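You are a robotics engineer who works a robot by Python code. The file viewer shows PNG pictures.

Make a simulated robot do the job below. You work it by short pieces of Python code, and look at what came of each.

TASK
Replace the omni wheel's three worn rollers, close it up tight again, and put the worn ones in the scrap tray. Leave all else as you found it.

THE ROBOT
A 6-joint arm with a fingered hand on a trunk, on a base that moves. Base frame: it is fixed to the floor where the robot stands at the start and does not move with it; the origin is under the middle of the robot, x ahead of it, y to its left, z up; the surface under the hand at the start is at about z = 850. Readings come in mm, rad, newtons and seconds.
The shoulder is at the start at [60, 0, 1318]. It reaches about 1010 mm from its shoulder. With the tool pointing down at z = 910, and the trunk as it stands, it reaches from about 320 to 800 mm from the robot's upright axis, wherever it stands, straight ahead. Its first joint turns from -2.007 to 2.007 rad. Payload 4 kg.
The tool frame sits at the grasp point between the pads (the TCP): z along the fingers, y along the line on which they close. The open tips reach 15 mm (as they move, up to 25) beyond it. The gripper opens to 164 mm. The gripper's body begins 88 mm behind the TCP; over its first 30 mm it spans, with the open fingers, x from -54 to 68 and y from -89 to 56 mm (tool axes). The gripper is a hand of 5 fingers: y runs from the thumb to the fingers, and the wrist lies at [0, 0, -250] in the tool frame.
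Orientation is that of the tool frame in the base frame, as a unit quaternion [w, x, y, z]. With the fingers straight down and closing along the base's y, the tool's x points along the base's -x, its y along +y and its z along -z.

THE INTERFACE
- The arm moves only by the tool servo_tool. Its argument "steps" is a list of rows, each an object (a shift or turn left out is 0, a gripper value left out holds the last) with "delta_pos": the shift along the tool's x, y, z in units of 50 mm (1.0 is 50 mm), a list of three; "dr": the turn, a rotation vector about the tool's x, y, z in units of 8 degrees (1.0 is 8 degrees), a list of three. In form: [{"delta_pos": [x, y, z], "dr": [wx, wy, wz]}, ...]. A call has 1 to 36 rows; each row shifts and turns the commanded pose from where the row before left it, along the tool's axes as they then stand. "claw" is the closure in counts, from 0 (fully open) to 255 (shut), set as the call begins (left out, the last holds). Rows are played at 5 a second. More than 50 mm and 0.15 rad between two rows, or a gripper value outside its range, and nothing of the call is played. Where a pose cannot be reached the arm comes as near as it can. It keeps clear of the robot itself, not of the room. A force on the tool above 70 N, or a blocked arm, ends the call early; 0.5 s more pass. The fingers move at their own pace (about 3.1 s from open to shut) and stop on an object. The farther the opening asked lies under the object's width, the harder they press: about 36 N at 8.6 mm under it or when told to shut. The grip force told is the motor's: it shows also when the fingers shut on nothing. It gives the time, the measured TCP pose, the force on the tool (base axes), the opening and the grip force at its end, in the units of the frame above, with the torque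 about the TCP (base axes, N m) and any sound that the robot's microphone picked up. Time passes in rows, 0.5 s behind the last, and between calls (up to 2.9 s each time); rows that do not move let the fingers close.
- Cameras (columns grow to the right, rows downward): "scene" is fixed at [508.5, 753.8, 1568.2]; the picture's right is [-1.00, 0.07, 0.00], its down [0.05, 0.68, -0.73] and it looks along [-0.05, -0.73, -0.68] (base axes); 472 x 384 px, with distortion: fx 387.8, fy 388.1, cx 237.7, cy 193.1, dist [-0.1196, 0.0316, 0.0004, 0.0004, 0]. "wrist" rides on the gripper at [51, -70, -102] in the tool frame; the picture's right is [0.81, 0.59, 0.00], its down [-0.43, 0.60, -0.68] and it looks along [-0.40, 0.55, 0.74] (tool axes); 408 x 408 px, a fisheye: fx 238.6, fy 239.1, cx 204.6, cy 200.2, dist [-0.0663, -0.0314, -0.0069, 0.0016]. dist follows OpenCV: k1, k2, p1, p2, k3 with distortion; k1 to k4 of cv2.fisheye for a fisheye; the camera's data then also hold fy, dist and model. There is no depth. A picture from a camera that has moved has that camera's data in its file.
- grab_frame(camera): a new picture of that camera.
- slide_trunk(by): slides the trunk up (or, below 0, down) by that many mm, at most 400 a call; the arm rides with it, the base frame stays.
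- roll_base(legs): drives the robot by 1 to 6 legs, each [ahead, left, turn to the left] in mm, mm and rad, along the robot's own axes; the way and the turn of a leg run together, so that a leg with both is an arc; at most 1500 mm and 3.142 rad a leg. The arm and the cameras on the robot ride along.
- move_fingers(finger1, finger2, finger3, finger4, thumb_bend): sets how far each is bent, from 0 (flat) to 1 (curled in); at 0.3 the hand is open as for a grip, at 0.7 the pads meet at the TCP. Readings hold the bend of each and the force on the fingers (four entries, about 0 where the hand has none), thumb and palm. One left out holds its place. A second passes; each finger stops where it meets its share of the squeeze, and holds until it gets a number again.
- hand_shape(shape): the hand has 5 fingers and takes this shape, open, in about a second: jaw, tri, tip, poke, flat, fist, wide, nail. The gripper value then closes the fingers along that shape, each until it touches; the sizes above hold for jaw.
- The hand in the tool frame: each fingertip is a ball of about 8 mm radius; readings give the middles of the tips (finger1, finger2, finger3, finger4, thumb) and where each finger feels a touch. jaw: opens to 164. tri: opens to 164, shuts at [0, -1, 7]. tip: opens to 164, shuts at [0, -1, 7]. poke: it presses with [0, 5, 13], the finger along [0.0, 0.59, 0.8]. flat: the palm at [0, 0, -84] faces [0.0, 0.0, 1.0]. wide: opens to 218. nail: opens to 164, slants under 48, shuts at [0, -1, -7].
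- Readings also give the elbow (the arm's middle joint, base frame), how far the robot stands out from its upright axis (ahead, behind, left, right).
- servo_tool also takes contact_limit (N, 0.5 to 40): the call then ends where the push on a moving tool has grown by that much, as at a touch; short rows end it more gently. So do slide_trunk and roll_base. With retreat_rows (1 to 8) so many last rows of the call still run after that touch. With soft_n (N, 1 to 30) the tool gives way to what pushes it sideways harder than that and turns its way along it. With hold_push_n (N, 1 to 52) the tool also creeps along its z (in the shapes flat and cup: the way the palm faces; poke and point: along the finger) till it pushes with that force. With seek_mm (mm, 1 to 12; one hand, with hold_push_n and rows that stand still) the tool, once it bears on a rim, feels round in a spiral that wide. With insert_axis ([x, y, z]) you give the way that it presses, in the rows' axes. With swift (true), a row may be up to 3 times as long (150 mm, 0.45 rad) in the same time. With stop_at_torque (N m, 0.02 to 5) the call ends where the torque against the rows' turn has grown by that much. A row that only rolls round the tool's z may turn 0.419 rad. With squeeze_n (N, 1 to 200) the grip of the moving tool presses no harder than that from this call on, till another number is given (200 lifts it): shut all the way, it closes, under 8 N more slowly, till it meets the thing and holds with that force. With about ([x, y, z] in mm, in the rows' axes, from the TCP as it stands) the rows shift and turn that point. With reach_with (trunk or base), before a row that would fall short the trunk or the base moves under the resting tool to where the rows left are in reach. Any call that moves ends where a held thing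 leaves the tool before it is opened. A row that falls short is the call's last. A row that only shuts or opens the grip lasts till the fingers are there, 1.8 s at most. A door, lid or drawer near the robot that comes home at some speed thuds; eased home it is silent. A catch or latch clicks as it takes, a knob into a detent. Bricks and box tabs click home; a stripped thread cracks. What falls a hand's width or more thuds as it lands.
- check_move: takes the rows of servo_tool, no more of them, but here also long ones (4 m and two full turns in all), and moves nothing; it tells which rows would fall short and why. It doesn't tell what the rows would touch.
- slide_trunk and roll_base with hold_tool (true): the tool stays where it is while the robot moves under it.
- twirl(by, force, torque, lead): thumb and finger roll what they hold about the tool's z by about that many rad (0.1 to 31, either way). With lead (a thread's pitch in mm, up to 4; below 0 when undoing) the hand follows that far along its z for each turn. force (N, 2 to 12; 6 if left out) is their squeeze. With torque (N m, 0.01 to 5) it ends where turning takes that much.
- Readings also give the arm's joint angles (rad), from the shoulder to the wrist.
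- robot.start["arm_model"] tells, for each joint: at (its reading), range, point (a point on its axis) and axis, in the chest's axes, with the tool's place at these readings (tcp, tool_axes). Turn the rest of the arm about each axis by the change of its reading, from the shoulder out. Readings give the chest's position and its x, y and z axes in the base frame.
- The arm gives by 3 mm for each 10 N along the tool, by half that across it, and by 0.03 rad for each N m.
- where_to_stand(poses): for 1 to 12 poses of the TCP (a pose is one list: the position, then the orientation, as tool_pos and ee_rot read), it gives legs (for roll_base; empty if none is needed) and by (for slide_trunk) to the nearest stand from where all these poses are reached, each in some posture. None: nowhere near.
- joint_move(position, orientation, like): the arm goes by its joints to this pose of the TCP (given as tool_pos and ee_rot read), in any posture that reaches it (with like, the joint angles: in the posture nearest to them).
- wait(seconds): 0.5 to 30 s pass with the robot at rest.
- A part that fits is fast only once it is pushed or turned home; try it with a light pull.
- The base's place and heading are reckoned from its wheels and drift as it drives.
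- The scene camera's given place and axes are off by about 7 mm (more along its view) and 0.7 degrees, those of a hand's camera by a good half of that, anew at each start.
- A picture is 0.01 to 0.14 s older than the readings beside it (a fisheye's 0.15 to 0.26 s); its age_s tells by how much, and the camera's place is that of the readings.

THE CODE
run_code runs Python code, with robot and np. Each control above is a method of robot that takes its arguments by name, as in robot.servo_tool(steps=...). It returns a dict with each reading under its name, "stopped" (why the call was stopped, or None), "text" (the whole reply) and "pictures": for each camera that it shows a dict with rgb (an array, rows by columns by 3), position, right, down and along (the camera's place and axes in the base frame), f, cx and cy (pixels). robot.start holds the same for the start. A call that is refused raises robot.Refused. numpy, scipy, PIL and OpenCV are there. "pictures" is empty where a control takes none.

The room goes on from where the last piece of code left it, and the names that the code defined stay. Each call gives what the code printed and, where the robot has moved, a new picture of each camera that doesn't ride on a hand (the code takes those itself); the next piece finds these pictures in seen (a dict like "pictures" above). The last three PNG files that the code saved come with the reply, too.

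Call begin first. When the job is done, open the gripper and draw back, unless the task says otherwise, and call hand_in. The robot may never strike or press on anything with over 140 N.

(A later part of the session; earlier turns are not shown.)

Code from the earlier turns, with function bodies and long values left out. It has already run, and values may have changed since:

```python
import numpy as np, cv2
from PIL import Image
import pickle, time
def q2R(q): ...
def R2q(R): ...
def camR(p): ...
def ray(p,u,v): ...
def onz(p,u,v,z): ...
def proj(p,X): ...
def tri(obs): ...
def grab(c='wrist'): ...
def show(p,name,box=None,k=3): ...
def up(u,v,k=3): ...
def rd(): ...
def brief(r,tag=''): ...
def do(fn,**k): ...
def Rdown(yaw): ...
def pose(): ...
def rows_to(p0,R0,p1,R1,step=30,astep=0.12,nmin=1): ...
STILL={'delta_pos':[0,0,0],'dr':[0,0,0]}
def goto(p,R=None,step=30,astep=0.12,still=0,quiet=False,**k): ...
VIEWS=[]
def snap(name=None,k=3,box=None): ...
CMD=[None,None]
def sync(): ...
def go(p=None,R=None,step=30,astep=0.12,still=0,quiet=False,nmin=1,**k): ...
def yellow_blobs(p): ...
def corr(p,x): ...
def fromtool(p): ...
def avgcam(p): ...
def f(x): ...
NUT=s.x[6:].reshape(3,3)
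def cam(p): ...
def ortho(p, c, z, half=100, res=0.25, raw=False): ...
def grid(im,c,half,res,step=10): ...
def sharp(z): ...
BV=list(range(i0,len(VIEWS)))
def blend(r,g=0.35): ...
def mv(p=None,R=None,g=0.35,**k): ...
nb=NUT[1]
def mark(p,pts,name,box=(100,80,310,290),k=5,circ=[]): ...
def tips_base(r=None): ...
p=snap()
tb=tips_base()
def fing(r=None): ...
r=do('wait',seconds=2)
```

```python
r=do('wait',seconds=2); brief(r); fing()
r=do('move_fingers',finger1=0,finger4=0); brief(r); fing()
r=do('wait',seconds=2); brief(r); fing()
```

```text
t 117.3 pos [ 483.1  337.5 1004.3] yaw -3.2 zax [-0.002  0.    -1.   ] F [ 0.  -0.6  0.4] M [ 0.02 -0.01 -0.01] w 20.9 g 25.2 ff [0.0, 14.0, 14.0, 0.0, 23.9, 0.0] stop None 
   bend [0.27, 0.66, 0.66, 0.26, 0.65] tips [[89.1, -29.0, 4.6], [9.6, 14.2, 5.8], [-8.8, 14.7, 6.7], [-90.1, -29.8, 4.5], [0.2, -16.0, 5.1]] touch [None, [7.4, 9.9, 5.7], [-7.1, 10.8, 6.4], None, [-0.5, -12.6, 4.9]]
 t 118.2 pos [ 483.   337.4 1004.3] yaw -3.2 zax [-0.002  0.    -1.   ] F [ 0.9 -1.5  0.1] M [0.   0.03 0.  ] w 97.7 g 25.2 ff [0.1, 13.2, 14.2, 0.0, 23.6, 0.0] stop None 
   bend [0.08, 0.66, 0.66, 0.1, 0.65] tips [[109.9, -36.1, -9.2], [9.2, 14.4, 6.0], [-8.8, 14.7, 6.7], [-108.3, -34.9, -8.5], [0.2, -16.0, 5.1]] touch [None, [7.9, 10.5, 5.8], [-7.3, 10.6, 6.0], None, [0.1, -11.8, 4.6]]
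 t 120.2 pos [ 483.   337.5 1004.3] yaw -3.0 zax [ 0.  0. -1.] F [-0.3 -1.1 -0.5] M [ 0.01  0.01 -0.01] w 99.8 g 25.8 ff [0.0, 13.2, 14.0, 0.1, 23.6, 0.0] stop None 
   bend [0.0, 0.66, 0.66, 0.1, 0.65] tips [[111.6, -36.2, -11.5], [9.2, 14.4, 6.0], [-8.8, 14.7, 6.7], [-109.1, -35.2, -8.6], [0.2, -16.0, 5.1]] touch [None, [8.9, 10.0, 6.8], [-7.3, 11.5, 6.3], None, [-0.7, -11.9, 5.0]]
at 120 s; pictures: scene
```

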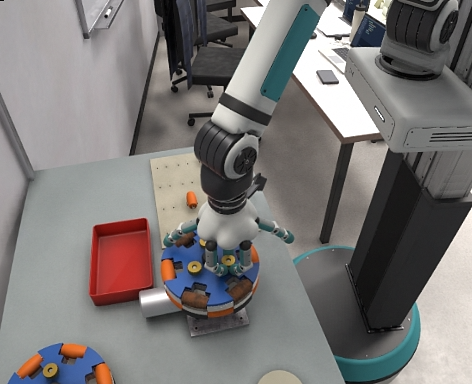

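```python
for y in [1,6,12,20]:
    r=go(None,y,astep=0.04,still=1); fing()
p=snap(); mark(p,list(NUT),'w.png',circ=[(n,13,[0,0,1]) for n in NUT]);
```

```text
cmd [ 484.8  336.2 1006. ] t 121.6 pos [ 483.   337.4 1004.6] yaw 0.9 zax [-0.004 -0.002 -1.   ] F [ 0.1 -1.8  0.2] M [ 0.    0.   -0.03] w 99.8 g 24.8 ff [0.0, 12.9, 14.2, 0.0, 23.1, 0.0] stop None 
   bend [0.0, 0.66, 0.66, 0.1, 0.65] tips [[111.6, -36.2, -11.5], [9.2, 14.4, 6.0], [-8.8, 14.7, 6.7], [-109.1, -35.2, -8.6], [0.2, -16.0, 5.1]] touch [None, [7.0, 9.4, 5.9], [-6.6, 10.9, 5.9], None, [-0.3, -11.8, 5.4]]
cmd [ 484.8  336.2 1006. ] t 122.4 pos [ 483.3  337.4 1004.8] yaw 5.7 zax [ 0.    -0.006 -1.   ] F [-1.1 -1.2 -1.6] M [ 0.    0.04 -0.02] w 99.8 g 24.5 ff [0.1, 13.4, 13.3, 0.0, 22.6, 0.1] stop None 
   bend [0.0, 0.66, 0.66, 0.1, 0.65] tips [[111.6, -36.2, -11.5], [10.3, 14.0, 5.7], [-8.8, 14.7, 6.7], [-109.1, -35.2, -8.6], [0.2, -16.0, 5.1]] touch [None, [7.4, 10.2, 5.5], [-7.6, 11.0, 6.1], None, [0.1, -11.3, 5.2]]
cmd [ 484.8  336.2 1006. ] t 123.4 pos [ 483.2  337.1 1004.9] yaw 11.9 zax [-0.004  0.002 -1.   ] F [-0.5  1.  -2.2] M [0.04 0.06 0.  ] w 99.8 g 24.7 ff [0.0, 13.5, 14.3, 0.0, 21.7, 0.0] stop None 
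   bend [0.0, 0.66, 0.66, 0.1, 0.65] tips [[111.6, -36.2, -11.5], [8.8, 13.5, 5.8], [-8.8, 14.7, 6.7], [-109.1, -35.2, -8.6], [0.2, -16.0, 5.1]] touch [None, [8.2, 10.8, 6.2], [-7.8, 10.8, 5.8], None, [0.1, -11.6, 4.5]]
cmd [ 484.8  336.2 1006. ] t 124.4 pos [ 483.1  337.2 1004.9] yaw 19.7 zax [-0.004 -0.001 -1.   ] F [ 0.1  0.1 -2.6] M [ 0.03  0.01 -0.05] w 99.8 g 25.4 ff [0.1, 13.2, 14.0, 0.0, 22.7, 0.0] stop None 
   bend [0.0, 0.66, 0.66, 0.1, 0.65] tips [[111.6, -36.2, -11.5], [8.8, 13.5, 5.8], [-8.8, 14.7, 6.7], [-109.1, -35.2, -8.6], [0.2, -16.0, 5.1]] touch [None, [6.9, 11.5, 5.5], [-7.2, 11.4, 6.8], None, [-0.3, -12.5, 5.3]]
at 125 s; pictures: scene, w.png
```

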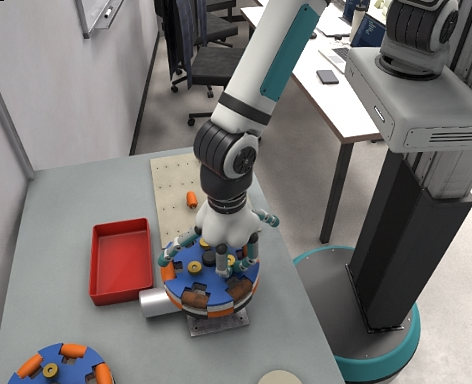

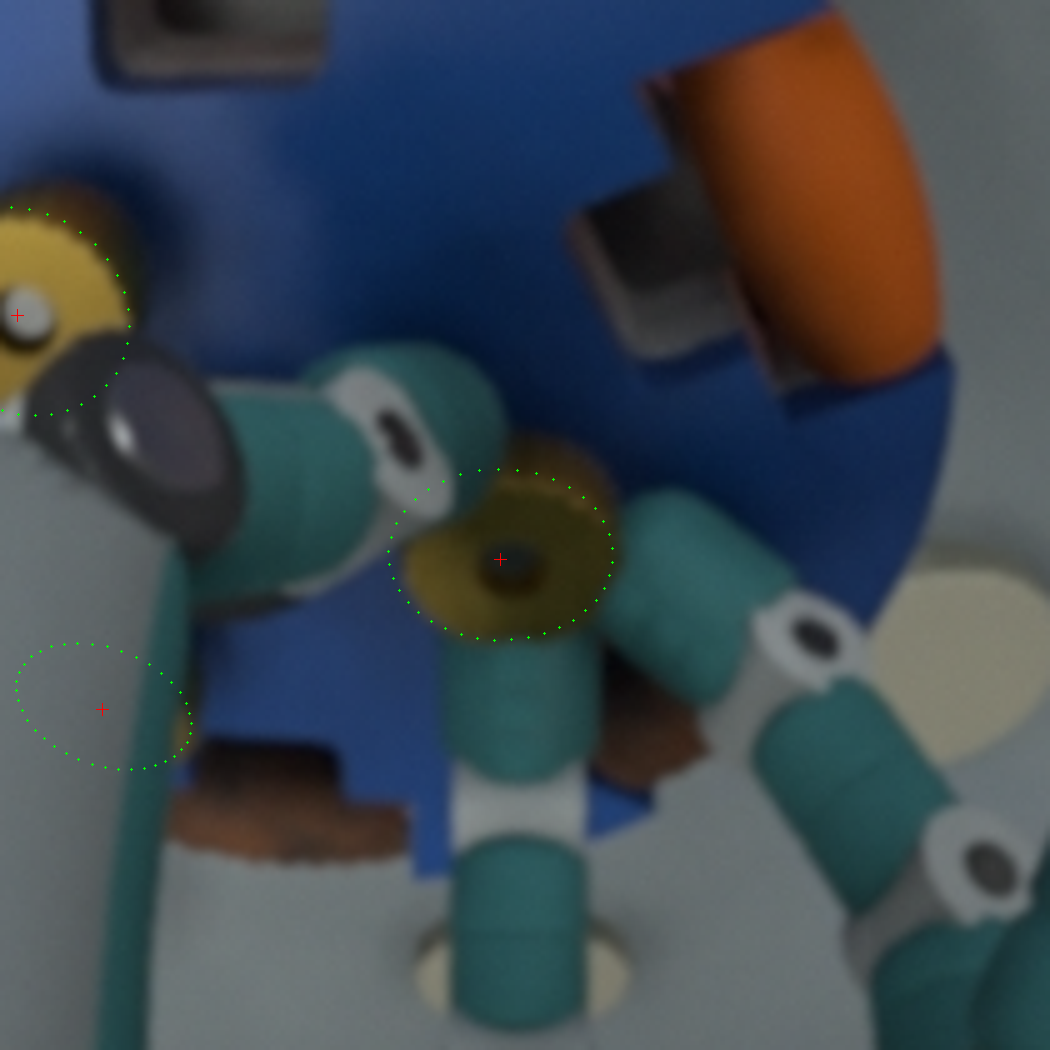

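```python
t0=time.time()
def f3(b): return do('move_fingers',finger1=0,finger2=b,finger3=b,finger4=0,thumb_bend=b)
go(None,24,astep=0.1)
r=f3(0.615); brief(r); fing()
go([484.8,336.2,1007],-30,astep=0.25 if False else 0.14)
r=f3(0.7); brief(r); fing()
go(None,24,astep=0.14); fing()
print(time.time()-t0)
```

```text
cmd [ 484.8  336.2 1006. ] t 126.2 pos [ 484.4  337.2 1004.7] yaw 24.0 zax [-0.006 -0.001 -1.   ] F [ 0.1  2.1 -3.7] M [ 0.02  0.03 -0.01] w 99.7 g 24.4 ff [0.0, 13.2, 14.2, 0.0, 21.1, 0.1] stop None 
 t 128.0 pos [ 484.5  336.9 1004.7] yaw 24.0 zax [-0.006 -0.001 -1.   ] F [ 1.  -0.2  0.2] M [-0.02 -0.05  0.03] w 98.4 g 0.1 ff [0.0, 0.0, 0.0, 0.0, 0.0, 0.0] stop None 
   bend [0.0, 0.61, 0.61, 0.1, 0.61] tips [[111.6, -36.2, -11.5], [15.3, 22.1, 6.2], [-15.5, 21.9, 6.2], [-109.1, -35.2, -8.6], [-0.1, -26.5, 7.0]] touch None
cmd [ 484.8  336.2 1007. ] t 129.9 pos [ 482.5  337.6 1006.9] yaw -29.9 zax [-0.004 -0.001 -1.   ] F [ 1.4 -0.2  0.3] M [-0.01  0.03 -0.02] w 98.4 g 0.1 ff [0.0, 0.0, 0.0, 0.0, 0.1, 0.0] stop None 
 t 131.1 pos [ 479.8  336.4 1008. ] yaw -29.7 zax [-0.002 -0.001 -1.   ] F [-5.6 -5.9  0.9] M [-0.13  0.06  0.01] w 101.3 g 8.7 ff [0.0, 2.5, 3.1, 0.1, 11.5, 0.0] stop None 
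   bend [0.0, 0.64, 0.62, 0.0, 0.7] tips [[111.6, -36.2, -11.5], [10.5, 12.4, 10.4], [-11.8, 16.3, 11.2], [-112.0, -35.9, -10.9], [-0.2, -10.1, 8.9]] touch [None, [7.6, 11.6, 10.4], [-10.0, 13.3, 11.2], None, [0.3, -9.2, 9.5]]
cmd [ 484.8  336.2 1007. ] t 131.8 pos [ 481.7  336.8 1008.1] yaw -29.2 zax [-0.005 -0.005 -1.   ] F [-4.3  1.3  1.7] M [0.02 0.03 0.03] w 101.1 g 15.1 ff [0.1, 9.0, 8.1, 0.1, 12.8, 0.0] stop stopped in row 2: the held thing left the tool; the commanded pose is now the measured one 
   bend [0.0, 0.65, 0.63, 0.0, 0.7] tips [[111.6, -36.2, -11.5], [9.0, 10.3, 10.1], [-9.4, 14.1, 10.7], [-112.0, -35.9, -10.9], [0.1, -11.8, 9.4]] touch [None, [8.0, 10.3, 9.7], [-9.2, 13.5, 11.1], None, [0.1, -9.7, 9.5]]
19.868457078933716
at 132 s; pictures: scene
```

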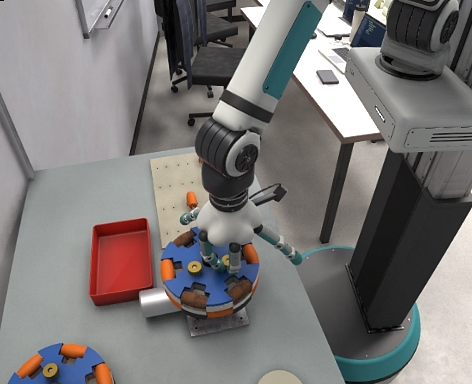

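```python
r=go(still=4,claw=203); fing()
r=mv([483.8,337.5,1006.5],-30,still=2,g=0); fing()
p=snap(); mark(p,list(NUT),'w.png',circ=[(n,13,[0,0,1]) for n in NUT]); brief(rd())
```

```text
cmd [ 481.7  336.8 1008.1] t 134.2 pos [ 482.4  337.3 1008.7] yaw -29.3 zax [-0.005 -0.003 -1.   ] F [ 1.1 -0.9 -0.2] M [-0.01  0.03 -0.01] w 34.1 g 0.0 ff [0.0, 0.0, 0.0, 0.0, 0.0, 0.0] stop None 
   bend [0.0, 0.62, 0.62, 0.0, 0.62] tips [[113.1, -36.7, -10.9], [14.5, 20.2, 6.2], [-15.6, 20.3, 7.0], [-113.1, -35.8, -11.0], [0.2, -24.9, 5.4]] touch None
cmd [ 483.8  337.5 1006.5] t 134.9 pos [ 484.8  338.4 1007.8] yaw -30.4 zax [ 0.004  0.001 -1.   ] F [0.  0.3 0. ] M [ 0.02  0.02 -0.01] w 34.1 g 0.0 ff [0.0, 0.0, 0.1, 0.0, 0.1, 0.1] stop None 
   bend [0.0, 0.62, 0.62, 0.0, 0.62] tips [[113.1, -36.7, -10.9], [14.5, 20.2, 6.2], [-15.6, 20.3, 7.0], [-113.1, -35.8, -11.0], [0.2, -24.9, 5.4]] touch None
 t 135.4 pos [ 484.9  338.3 1007.6] yaw -30.4 zax [ 0.005  0.003 -1.   ] F [ 0.2  0.4 -0.6] M [ 0.   -0.02  0.02] w 34.1 g 0.0 ff [0.1, 0.1, 0.0, 0.1, 0.1, 0.1] stop None
at 135 s; pictures: scene, w.png
```

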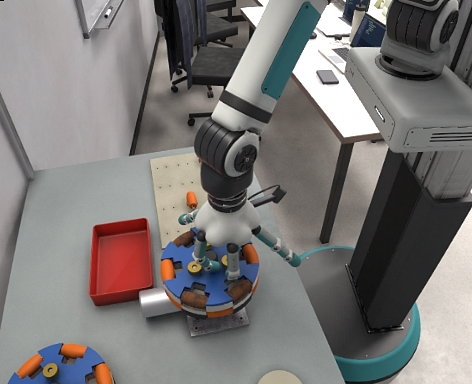

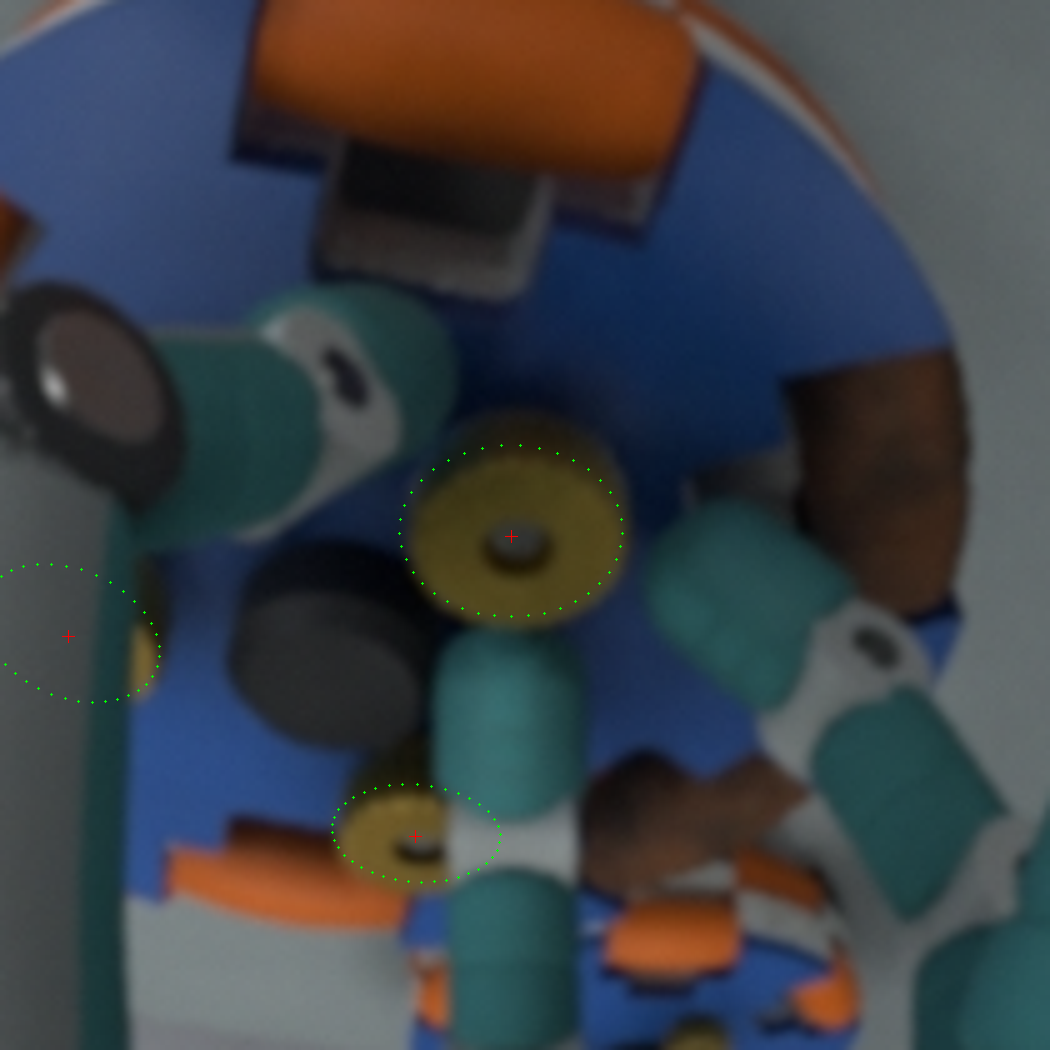

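```python
def nutfit(r):
    # centre of the held round thing in base axes from the three tips
    T=np.array(r['fingertips'])[[1,2,4]]
    A=2*(T[1:,:2]-T[0,:2]); b=(T[1:,:2]**2).sum(1)-(T[0,:2]**2).sum()
    c=np.linalg.solve(A,b); return c,np.linalg.norm(T[0,:2]-c)
def undo(n,xy,z,yc,half=27,sq=14,pull=3):
    for i in range(n):
        r=go([xy[0],xy[1],z],yc-half,astep=0.148,quiet=True)
        if r['stopped']: brief(r,'back'); return 'stop'
        blend(r,0.25)
        r=do('servo_tool',steps=[STILL]*2,claw=238,squeeze_n=sq); w0=r['gripper_width']; F0=np.array(r['contact_force']); c,_=nutfit(r)
        if r['stopped']: brief(r,'close'); sync(); return 'stop'
        r=go([xy[0],xy[1],z],yc+half,astep=0.148,quiet=True); M=r['moment'][2]; F1=np.array(r['contact_force']); z1=r['tool_pos'][2]
        if r['stopped']: brief(r,'turn'); return 'stop'
        r=go([xy[0],xy[1],z+pull],None,still=1,quiet=True); F2=np.array(r['contact_force'])
        print(i,'w',w0,r['gripper_width'],'c',np.round(c,1),'F0',F0,'F1',F1,'Mz',M,'F2',F2,'pos',r['tool_pos'],'z1',z1,r.get('sound',''),r['stopped'] or '')
        if r['stopped']: return 'stop'
        if F2[2]>-2.5:
            r=go([xy[0],xy[1],z+pull+3],None,still=1,quiet=True); brief(r,' more pull')
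            if r['contact_force'][2]>-2.5: return 'free'
        go([xy[0],xy[1],z],None,quiet=True)
        r=do('servo_tool',steps=[STILL],claw=203)
    return 'on'
t0=time.time()
print(undo(7,[483.8,337.5],1006.5,-3)); print(time.time()-t0)
go(None,-3,astep=0.148)
p=snap(); mark(p,list(NUT),'w.png',circ=[(n,13,[0,0,1]) for n in NUT]); 
```

```text
0 w 25.8 24.3 c [0.5 0.8] F0 [ 0.  -1.2  0.3] F1 [-0.5  1.1 -0.2] Mz -0.01 F2 [ 0.5  2.5 -5.1] pos [484.1, 337.0, 1006.9] z1 1007.7  
1 w 23.7 23.3 c [-0.5 -0. ] F0 [-0.5  1.5 -0.2] F1 [-0.2  1.4  0. ] Mz -0.01 F2 [ 1.3  1.6 -4.8] pos [484.5, 335.9, 1006.9] z1 1005.7  
2 w 22.2 22.0 c [-0.1  0.9] F0 [ 0.7 -0.1 -0.7] F1 [ 3.1 -0.5  0. ] Mz -0.05 F2 [ 3.8 -0.3 -4.7] pos [483.8, 337.7, 1007.6] z1 1007.2  
3 w 20.8 20.9 c [-0.1  0.7] F0 [ 0.7 -0.1 -0.5] F1 [-0.3  2.7  0.3] Mz -0.06 F2 [ 0.2  1.6 -3.9] pos [484.5, 338.0, 1008.4] z1 1006.3  
4 w 21.4 21.4 c [0.3 1.1] F0 [-1.2  1.   0.2] F1 [-1.1 -0.5 -0.1] Mz -0.02 F2 [ 0.2 -0.7 -4.1] pos [484.7, 335.3, 1007.1] z1 1006.9  
5 w 21.4 20.9 c [0.7 1.1] F0 [-1.8 -0.6 -0.5] F1 [-0.5 -0.9  0.7] Mz -0.01 F2 [-1.1 -0.5 -6.7] pos [483.5, 336.5, 1006.6] z1 1005.9  
6 w 20.1 20.4 c [0.7 0.9] F0 [ 1.4 -0.4 -0.4] F1 [ 2.2 -1.8  0. ] Mz 0.0 F2 [ 3.3 -1.6 -4.5] pos [484.0, 336.5, 1006.3] z1 1006.1  
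on
116.37281203269958
cmd [ 483.8  337.5 1006.5] t 193.2 pos [ 484.   336.4 1006.7] yaw -3.0 zax [ 0.002 -0.    -1.   ] F [ 0.3 -0.3 -0.5] M [-0.02  0.02 -0.01] w 34.0 g 0.0 ff [0.1, 0.0, 0.0, 0.0, 0.0, 0.0] stop None
at 194 s; pictures: scene, w.png
```

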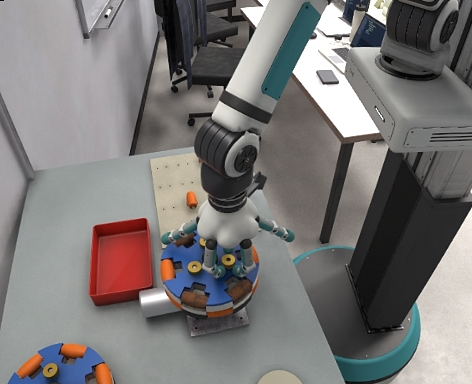

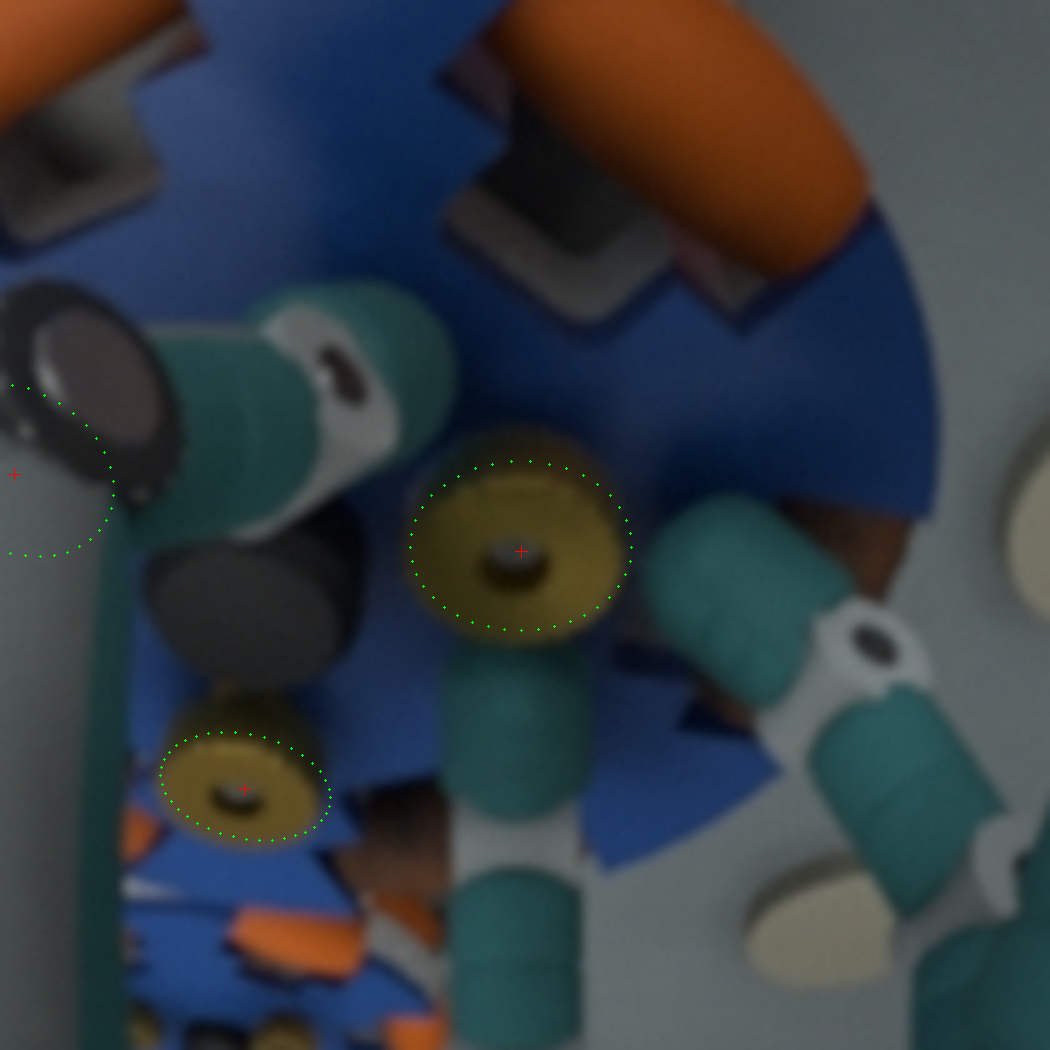

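```python
t0=time.time()
res=undo(14,[483.8,337.5],1007,-3); print(res,time.time()-t0)
if res=='on': go(None,-3,astep=0.148)
p=snap(); mark(p,list(NUT),'w.png',circ=[(n,13,[0,0,1]) for n in NUT]); 
show(grab('scene'),'s.png',(180,220,260,300),10)
```

```text
0 w 21.1 21.3 c [ 0.2 -0.1] F0 [-0.6  1.4  1.2] F1 [-1.1 -0.6  1.6] Mz -0.04 F2 [-0.2 -0.1 -3.9] pos [482.6, 336.8, 1008.5] z1 1007.8  
1 w 23.6 23.2 c [0.2 0.3] F0 [0.4 0.3 0.2] F1 [-1.4 -0.1 -1. ] Mz -0.01 F2 [-1.   0.3 -4.5] pos [485.0, 336.7, 1006.7] z1 1007.5  
2 w 20.2 20.4 c [-0.1  0.5] F0 [-0.5  0.4  0.6] F1 [ 0.1 -2.   0.8] Mz -0.02 F2 [ 0.4 -0.4 -5.2] pos [483.2, 337.5, 1007.4] z1 1006.5  
3 w 21.1 20.3 c [-0.7  0.2] F0 [ 0.7 -0.6  0.3] F1 [ 3.1 -1.1  0. ] Mz 0.0 F2 [ 3.7 -0.7 -5.3] pos [483.8, 337.8, 1007.6] z1 1006.6  
4 w 22.5 22.5 c [-0.4  0.4] F0 [ 1.5 -0.1 -0.3] F1 [0.8 2.9 0.1] Mz 0.0 F2 [ 0.2  0.6 -4.1] pos [484.9, 339.0, 1006.1] z1 1006.3  
5 w 22.4 21.6 c [1.3 0.9] F0 [ 0.6  1.2 -0.1] F1 [ 2.5 -0.7  0.1] Mz 0.01 F2 [ 1.4 -0.9 -4.7] pos [484.3, 338.2, 1007.0] z1 1006.8  
6 w 21.8 21.4 c [-0.1  0.5] F0 [-0.5  1.2 -0.2] F1 [-0.7 -1.3  0.1] Mz -0.05 F2 [-0.6  0.2 -3.3] pos [482.5, 337.5, 1007.9] z1 1006.5  
7 w 21.4 21.7 c [-0.4  0.1] F0 [ 0.9 -0.9 -0.4] F1 [-0.2  2.3 -0.4] Mz -0.05 F2 [ 3.4  0.7 -5.3] pos [484.0, 337.3, 1006.5] z1 1006.0  
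8 w 21.1 21.1 c [-0.5 -0.2] F0 [0.8 0.6 0.2] F1 [ 0.3 -0.9  0.2] Mz -0.02 F2 [ 1.3 -0.5 -5.8] pos [483.8, 338.8, 1007.1] z1 1005.8  
9 w 19.8 19.9 c [-0.2  0.9] F0 [-0.4  0.6 -0.1] F1 [-0.1 -1.9  0.3] Mz 0.02 F2 [ 1.7 -0.1 -4.6] pos [483.7, 338.2, 1007.2] z1 1006.3  
10 w 21.9 21.5 c [0.3 0.3] F0 [-0.2  1.  -0.3] F1 [-0.7 -1.1  0.5] Mz -0.02 F2 [ 0.   0.1 -5.4] pos [482.9, 337.0, 1007.3] z1 1005.9  
11 w 21.9 21.7 c [0.  0.6] F0 [1.8 0.2 0.3] F1 [ 1.4  0.9 -0.3] Mz 0.01 F2 [ 2.6  0.8 -5.2] pos [484.0, 337.9, 1006.9] z1 1006.7  
12 w 22.4 21.6 c [-1.2  1.5] F0 [0.5 1.9 0.4] F1 [-0.3 -0.8 -1.6] Mz -0.01 F2 [ 0.4  0.1 -7.8] pos [482.7, 338.8, 1007.9] z1 1006.2  
13 w 24.5 25.2 c [-1.  0.] F0 [-0.4  0.2  0.4] F1 [-0.2  2.4  0. ] Mz -0.03 F2 [ 0.3  1.5 -4.9] pos [483.6, 337.8, 1007.1] z1 1005.7  
on 190.4521939754486
cmd [ 483.8  337.5 1007. ] t 307.2 pos [ 483.   339.1 1006.5] yaw -2.7 zax [-0.002  0.    -1.   ] F [-0.4  0.4  0.6] M [-0.02  0.   -0.05] w 32.1 g 0.0 ff [0.0, 0.0, 0.0, 0.0, 0.0, 0.0] stop None
at 308 s; pictures: scene, w.png, s.png
```

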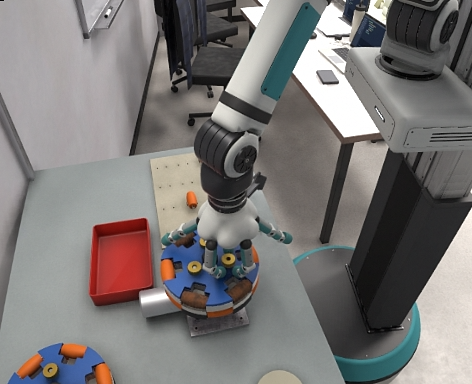

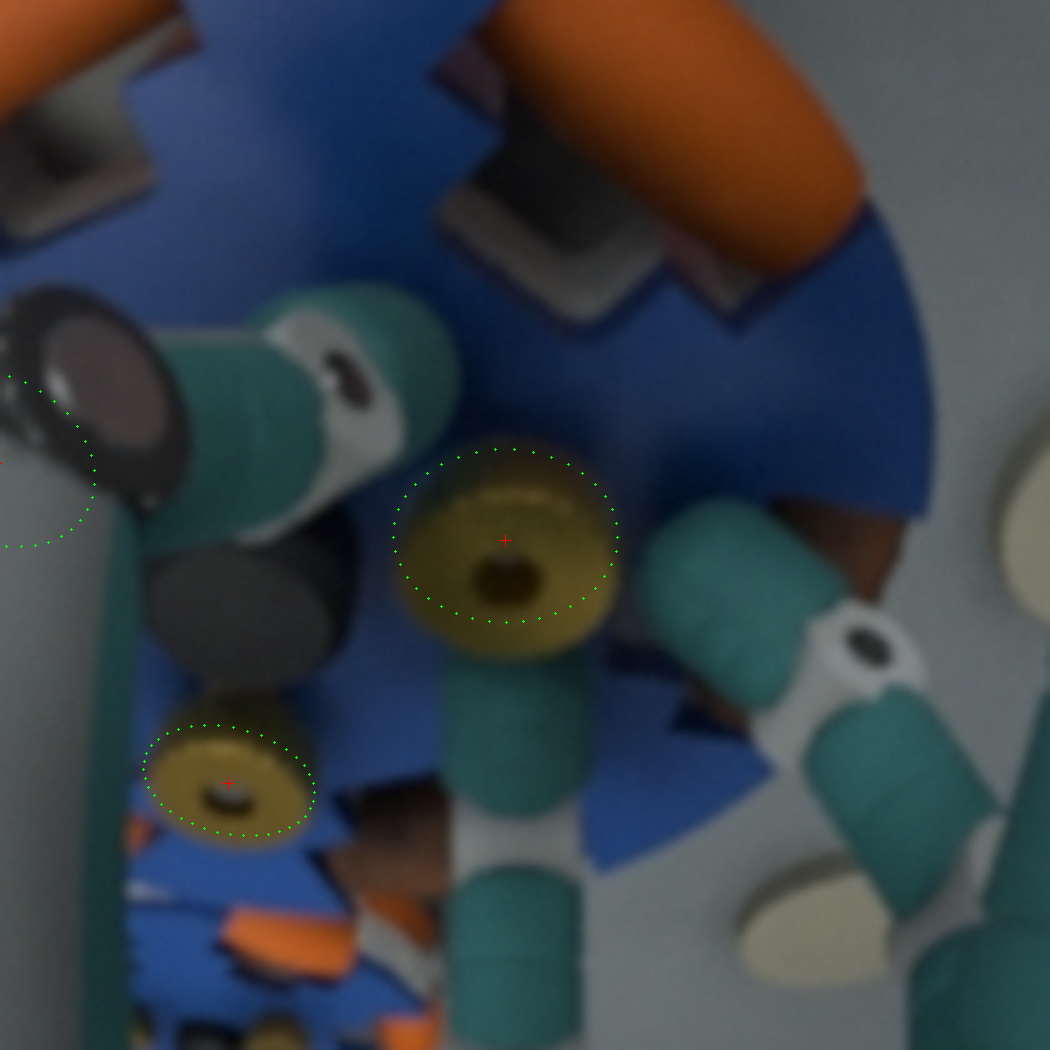

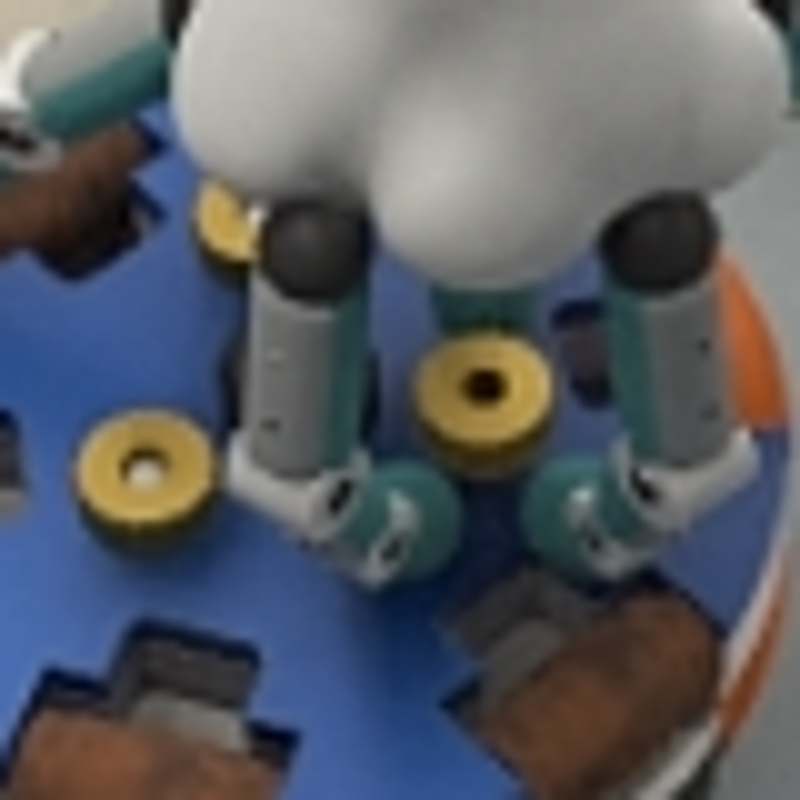

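```python
t0=time.time()
def undo_run(xy,yc,k0,k1):
    for k in range(k0,k1):
        z=1006.5+max(0,(k*54/360*1.5-1.5))
        print(k,'z %.1f'%z,end=' ')
        res=undo(1,xy,z,yc)
        if res!='on': break
    return res,k
res,k=undo_run([483.8,337.5],-3,21,41); print(res,k,time.time()-t0)
if res=='on': go(None,-3,astep=0.148)
p=snap(); mark(p,list(NUT),'w.png',circ=[(n,13,[0,0,1]) for n in NUT]); 
show(grab('scene'),'s.png',(180,220,260,300),10)
```

```text
21 z 1009.7 0 w 21.1 20.8 c [0.2 0.6] F0 [-0.6 -0.8 -0.2] F1 [1.2 0.3 1.5] Mz -0.04 F2 [ 3.  -1.2 -5.3] pos [483.7, 338.4, 1009.2] z1 1009.9  
22 z 1010.0 0 w 21.9 21.8 c [-0.5  0.2] F0 [ 0.6 -0.2  0.1] F1 [ 0.9 -1.4  0.2] Mz -0.02 F2 [ 3.1 -0.6 -4.6] pos [484.1, 337.5, 1009.2] z1 1009.4  
23 z 1010.2 0 w 21.7 21.8 c [-0.1  0.6] F0 [ 1.   1.5 -0.3] F1 [-2.6  0.2 -0.5] Mz -0.02 F2 [-1.2 -0.2 -5.3] pos [484.5, 337.3, 1010.8] z1 1008.0  
24 z 1010.4 0 w 22.0 21.3 c [0.9 1.3] F0 [-1.  -1.3 -0.7] F1 [-0.4  0.6  0.8] Mz -0.02 F2 [ 0.9 -0.1 -6.3] pos [484.0, 336.5, 1011.4] z1 1009.9  
25 z 1010.6 0 w 20.6 20.2 c [0.6 0.5] F0 [-1.5 -0.1  0.5] F1 [ 0.3 -1.6  0.7] Mz -0.02 F2 [ 0.   0.  -5.6] pos [483.6, 338.0, 1010.2] z1 1009.4  
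26 z 1010.9 0 w 21.3 21.5 c [0.5 0.9] F0 [ 1.  -1.4  0.4] F1 [ 0.4 -0.3 -0.6] Mz -0.02 F2 [ 0.8 -0.5  0. ] pos [482.8, 337.5, 1013.9] z1 1010.4  
 more pull t 353.6 pos [ 484.4  337.1 1015.5] yaw 24.0 zax [ 0.003  0.003 -1.   ] F [ 0.8 -0.6 -0.4] M [0.   0.03 0.01] w 21.5 g 11.2 ff [0.0, 7.2, 5.7, 0.1, 9.5, 0.1] stop None 
free 26 55.41047263145447
at 354 s; pictures: scene, w.png, s.png
```

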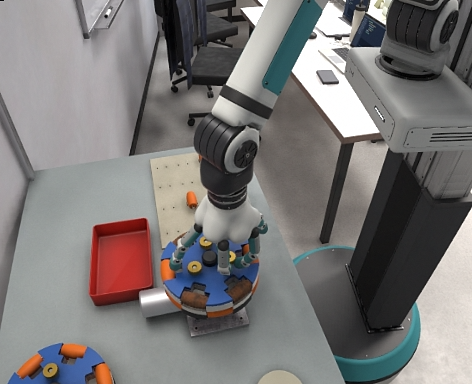

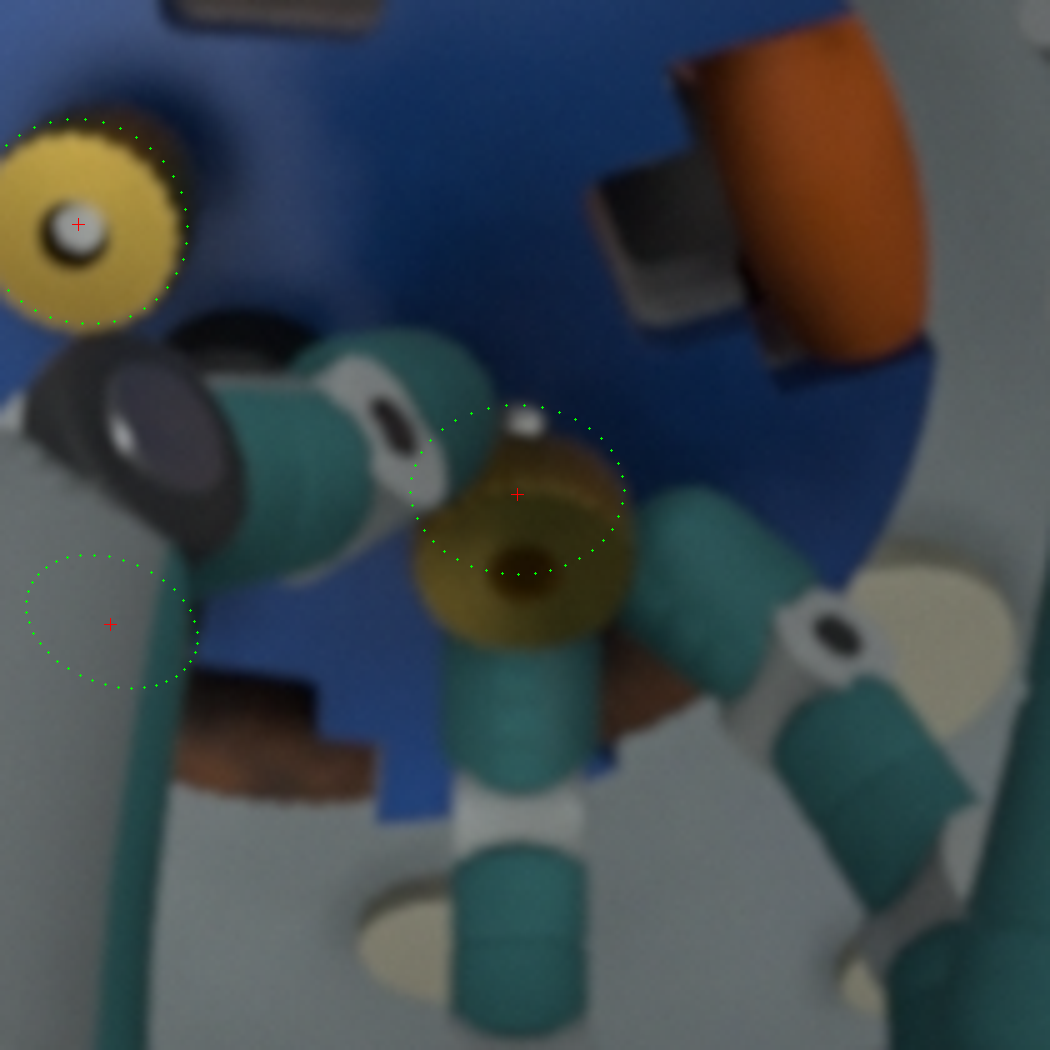

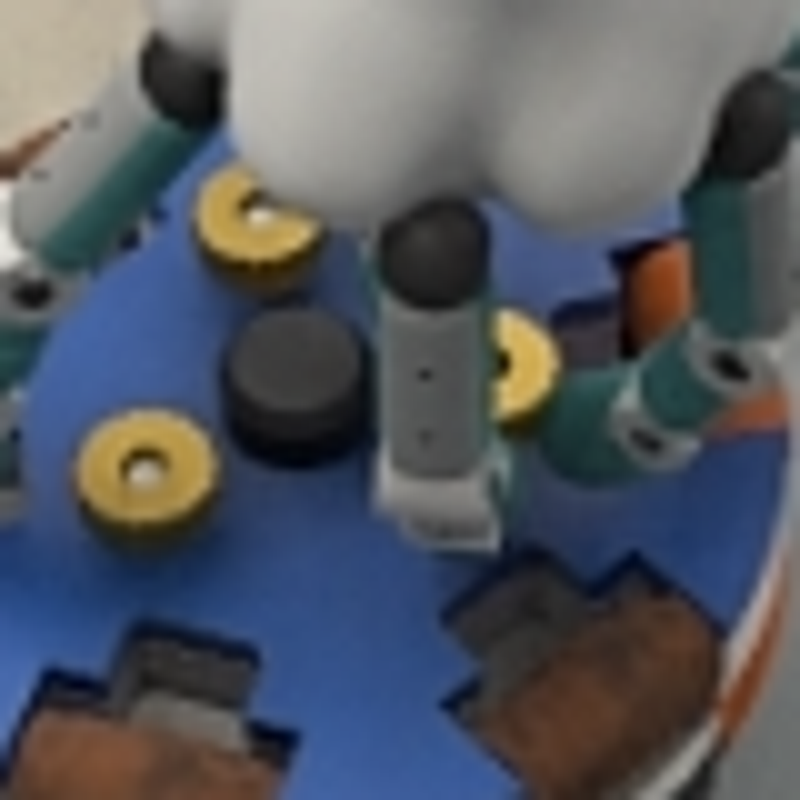

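```python
mv([483.8,337.5,1045],None,step=6)
p=snap(); im1=mark(p,list(NUT),'w.png',circ=[(n,13,[0,0,1]) for n in NUT]); fing()
BC=[555,-20]
def bsharp(z):
    st=np.array([ortho(VIEWS[i],BC,z,150,1.0).astype(float) for i in BV])
    return st
st=np.array([ortho(VIEWS[i],BC,853,200,0.4) for i in BV[:5]])
Image.fromarray(grid(np.median(st,0).astype(np.uint8),BC,200,0.4,20)).save('o.png')
```

```text
cmd [ 483.8  337.5 1045. ] t 355.4 pos [ 484.8  337.8 1042.5] yaw 24.0 zax [ 0.005  0.003 -1.   ] F [ 0.  -0.3  0.2] M [-0.02 -0.03  0.  ] w 22.2 g 12.0 ff [0.0, 8.0, 6.6, 0.1, 10.6, 0.0] stop None 
   bend [0.27, 0.65, 0.65, 0.28, 0.65] tips [[89.4, -29.0, 5.4], [11.5, 16.1, 5.4], [-11.5, 15.0, 6.1], [-89.0, -28.6, 5.6], [-0.4, -17.2, 5.3]] touch [None, [7.8, 12.4, 6.3], [-6.6, 11.9, 6.2], None, [0.4, -12.3, 6.6]]
at 356 s; pictures: scene, w.png, o.png
```

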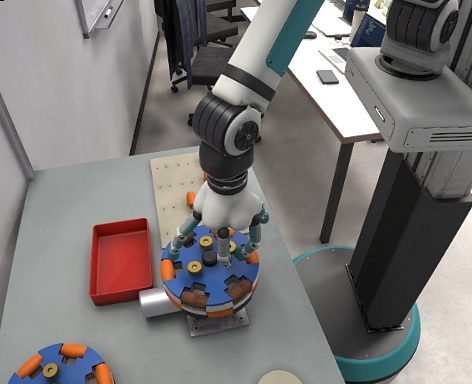

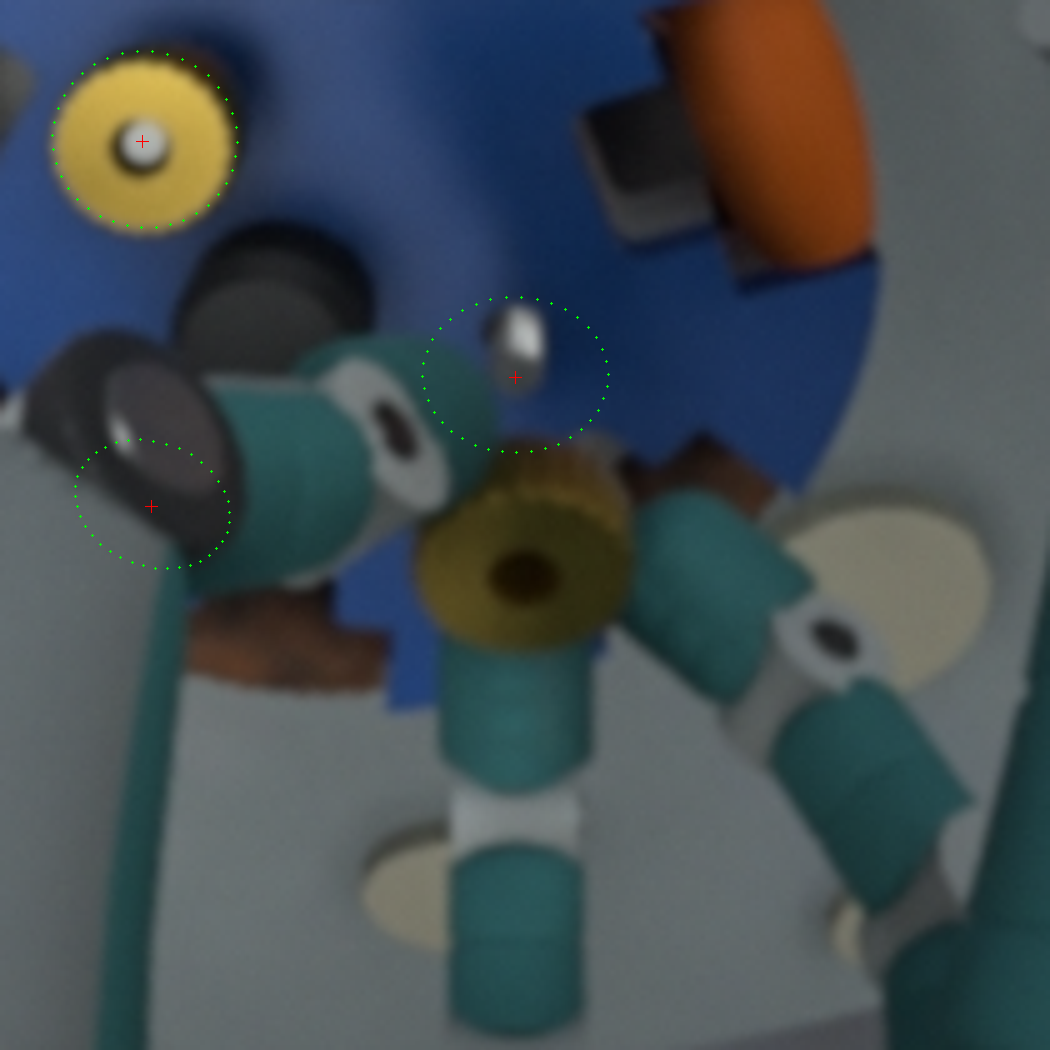

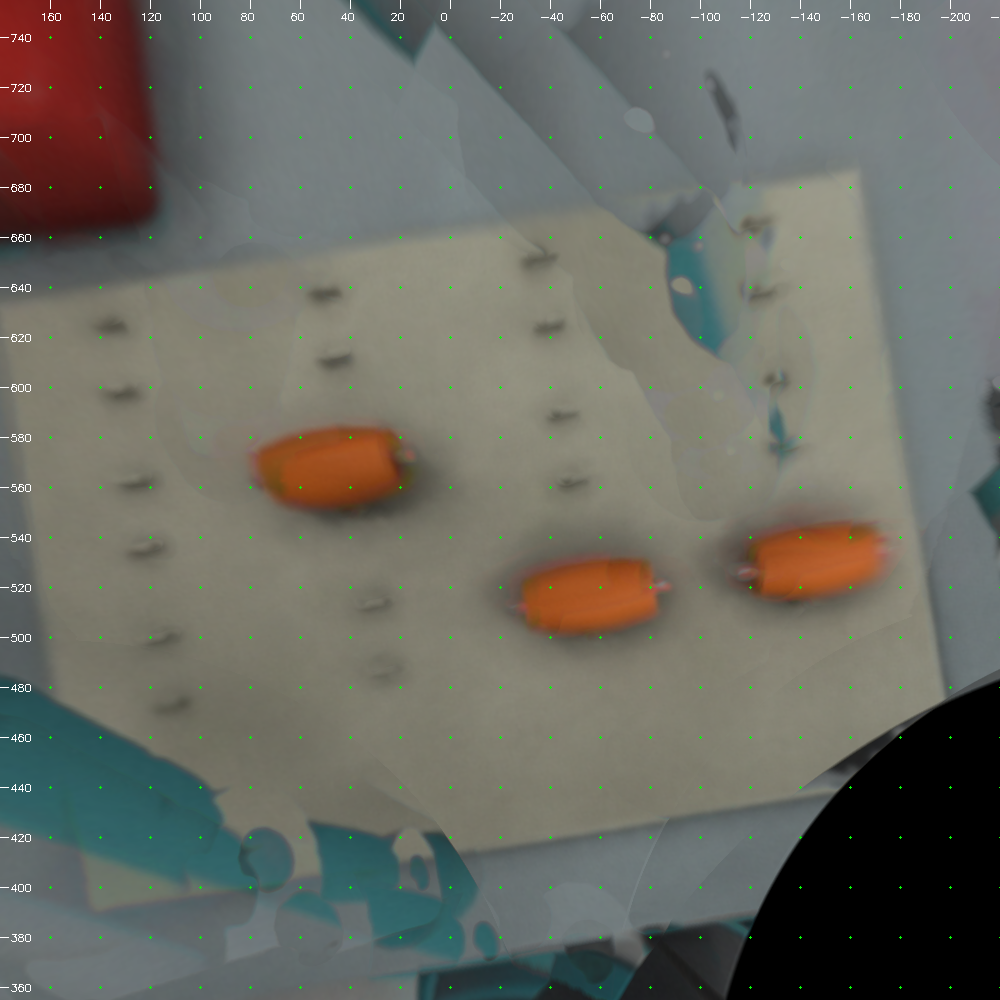

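```python
mv([480,330,1070],None)
mv([434,120,1070],-90,step=20)
mv([434,120,900],-90,step=20)
mv([434,120,882],-90,step=6)
def touch_down(zmin,dz=1.0,thr=1.5,verbose=True):
    while CMD[0][2]>zmin:
        r=go(CMD[0]-[0,0,dz],None,still=2,quiet=True)
        F=np.array(r.get('mean force',r['contact_force']))
        if verbose: print('   cmd %.1f'%CMD[0][2],r['tool_pos'],F,r['contact_force'],r['stopped'] or '',r.get('sound',''))
        if r['stopped'] or F[2]>thr: return True
    return False
touch_down(864,1.5)
p=snap(); mark(p,[],'w.png'); fing()
```

```text
cmd [ 480.  330. 1070.] t 356.6 pos [ 481.   330.7 1069.4] yaw 24.0 zax [ 0.005  0.003 -1.   ] F [-1.2 -0.4 -1.2] M [ 0.01  0.01 -0.02] w 22.2 g 12.5 ff [0.0, 8.5, 6.9, 0.0, 10.6, 0.0] stop None 
cmd [ 434.  120. 1070.] t 360.4 pos [ 434.2  119.  1068.2] yaw -90.0 zax [-0.003  0.003 -1.   ] F [-0.3  0.4 -0.2] M [-0.02 -0.01  0.02] w 22.2 g 13.8 ff [0.0, 9.6, 8.0, 0.0, 12.0, 0.1] stop None 
cmd [434. 120. 900.] t 362.6 pos [433.6 120.  900.5] yaw -89.8 zax [-0.006 -0.    -1.   ] F [-0.7 -0.4  0. ] M [ 0.02 -0.01  0.02] w 22.2 g 14.1 ff [0.0, 9.7, 7.7, 0.1, 11.4, 0.0] stop None 
cmd [434. 120. 882.] t 363.6 pos [434.7 119.3 883.1] yaw -89.8 zax [-0.006 -0.    -1.   ] F [ 0.5  0.1 -0.4] M [0.02 0.01 0.  ] w 22.1 g 13.9 ff [0.0, 9.6, 7.6, 0.0, 11.4, 0.1] stop None 
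   cmd 880.9 [432.4, 118.2, 882.3] [ 0.38 -0.11 -1.05] [0.2, 0.2, -0.5]  
   cmd 879.4 [433.2, 119.7, 880.0] [-0.09  0.13 -0.48] [0.5, 0.3, -0.1]  
   cmd 877.9 [435.1, 119.2, 878.4] [ 0.24  0.18 -0.27] [0.0, 0.3, 0.8]  
   cmd 876.4 [434.4, 119.4, 876.4] [-0.22  0.17 -0.24] [-0.1, -0.6, -0.4]  
   cmd 874.9 [433.7, 117.6, 873.2] [ 0.05 -0.28 -0.19] [-0.2, -0.8, -0.2]  
   cmd 873.4 [433.7, 118.0, 874.4] [-0.46 -0.25 -0.52] [-0.9, 0.3, 0.1]  
   cmd 871.9 [434.8, 119.9, 872.8] [ 0.59  0.17 -1.  ] [0.0, 0.1, -0.9]  
   cmd 870.4 [434.0, 119.3, 872.2] [-0.42 -0.38  1.6 ] [-0.1, -0.3, 1.7]  
   bend [0.27, 0.65, 0.66, 0.28, 0.65] tips [[89.4, -29.0, 5.4], [10.9, 15.0, 6.3], [-9.5, 15.1, 5.7], [-89.0, -28.6, 5.6], [-0.1, -16.6, 6.0]] touch [None, [7.8, 11.8, 6.6], [-5.6, 10.7, 5.1], None, [1.4, -12.7, 7.5]]
at 370 s; pictures: scene, w.png
```

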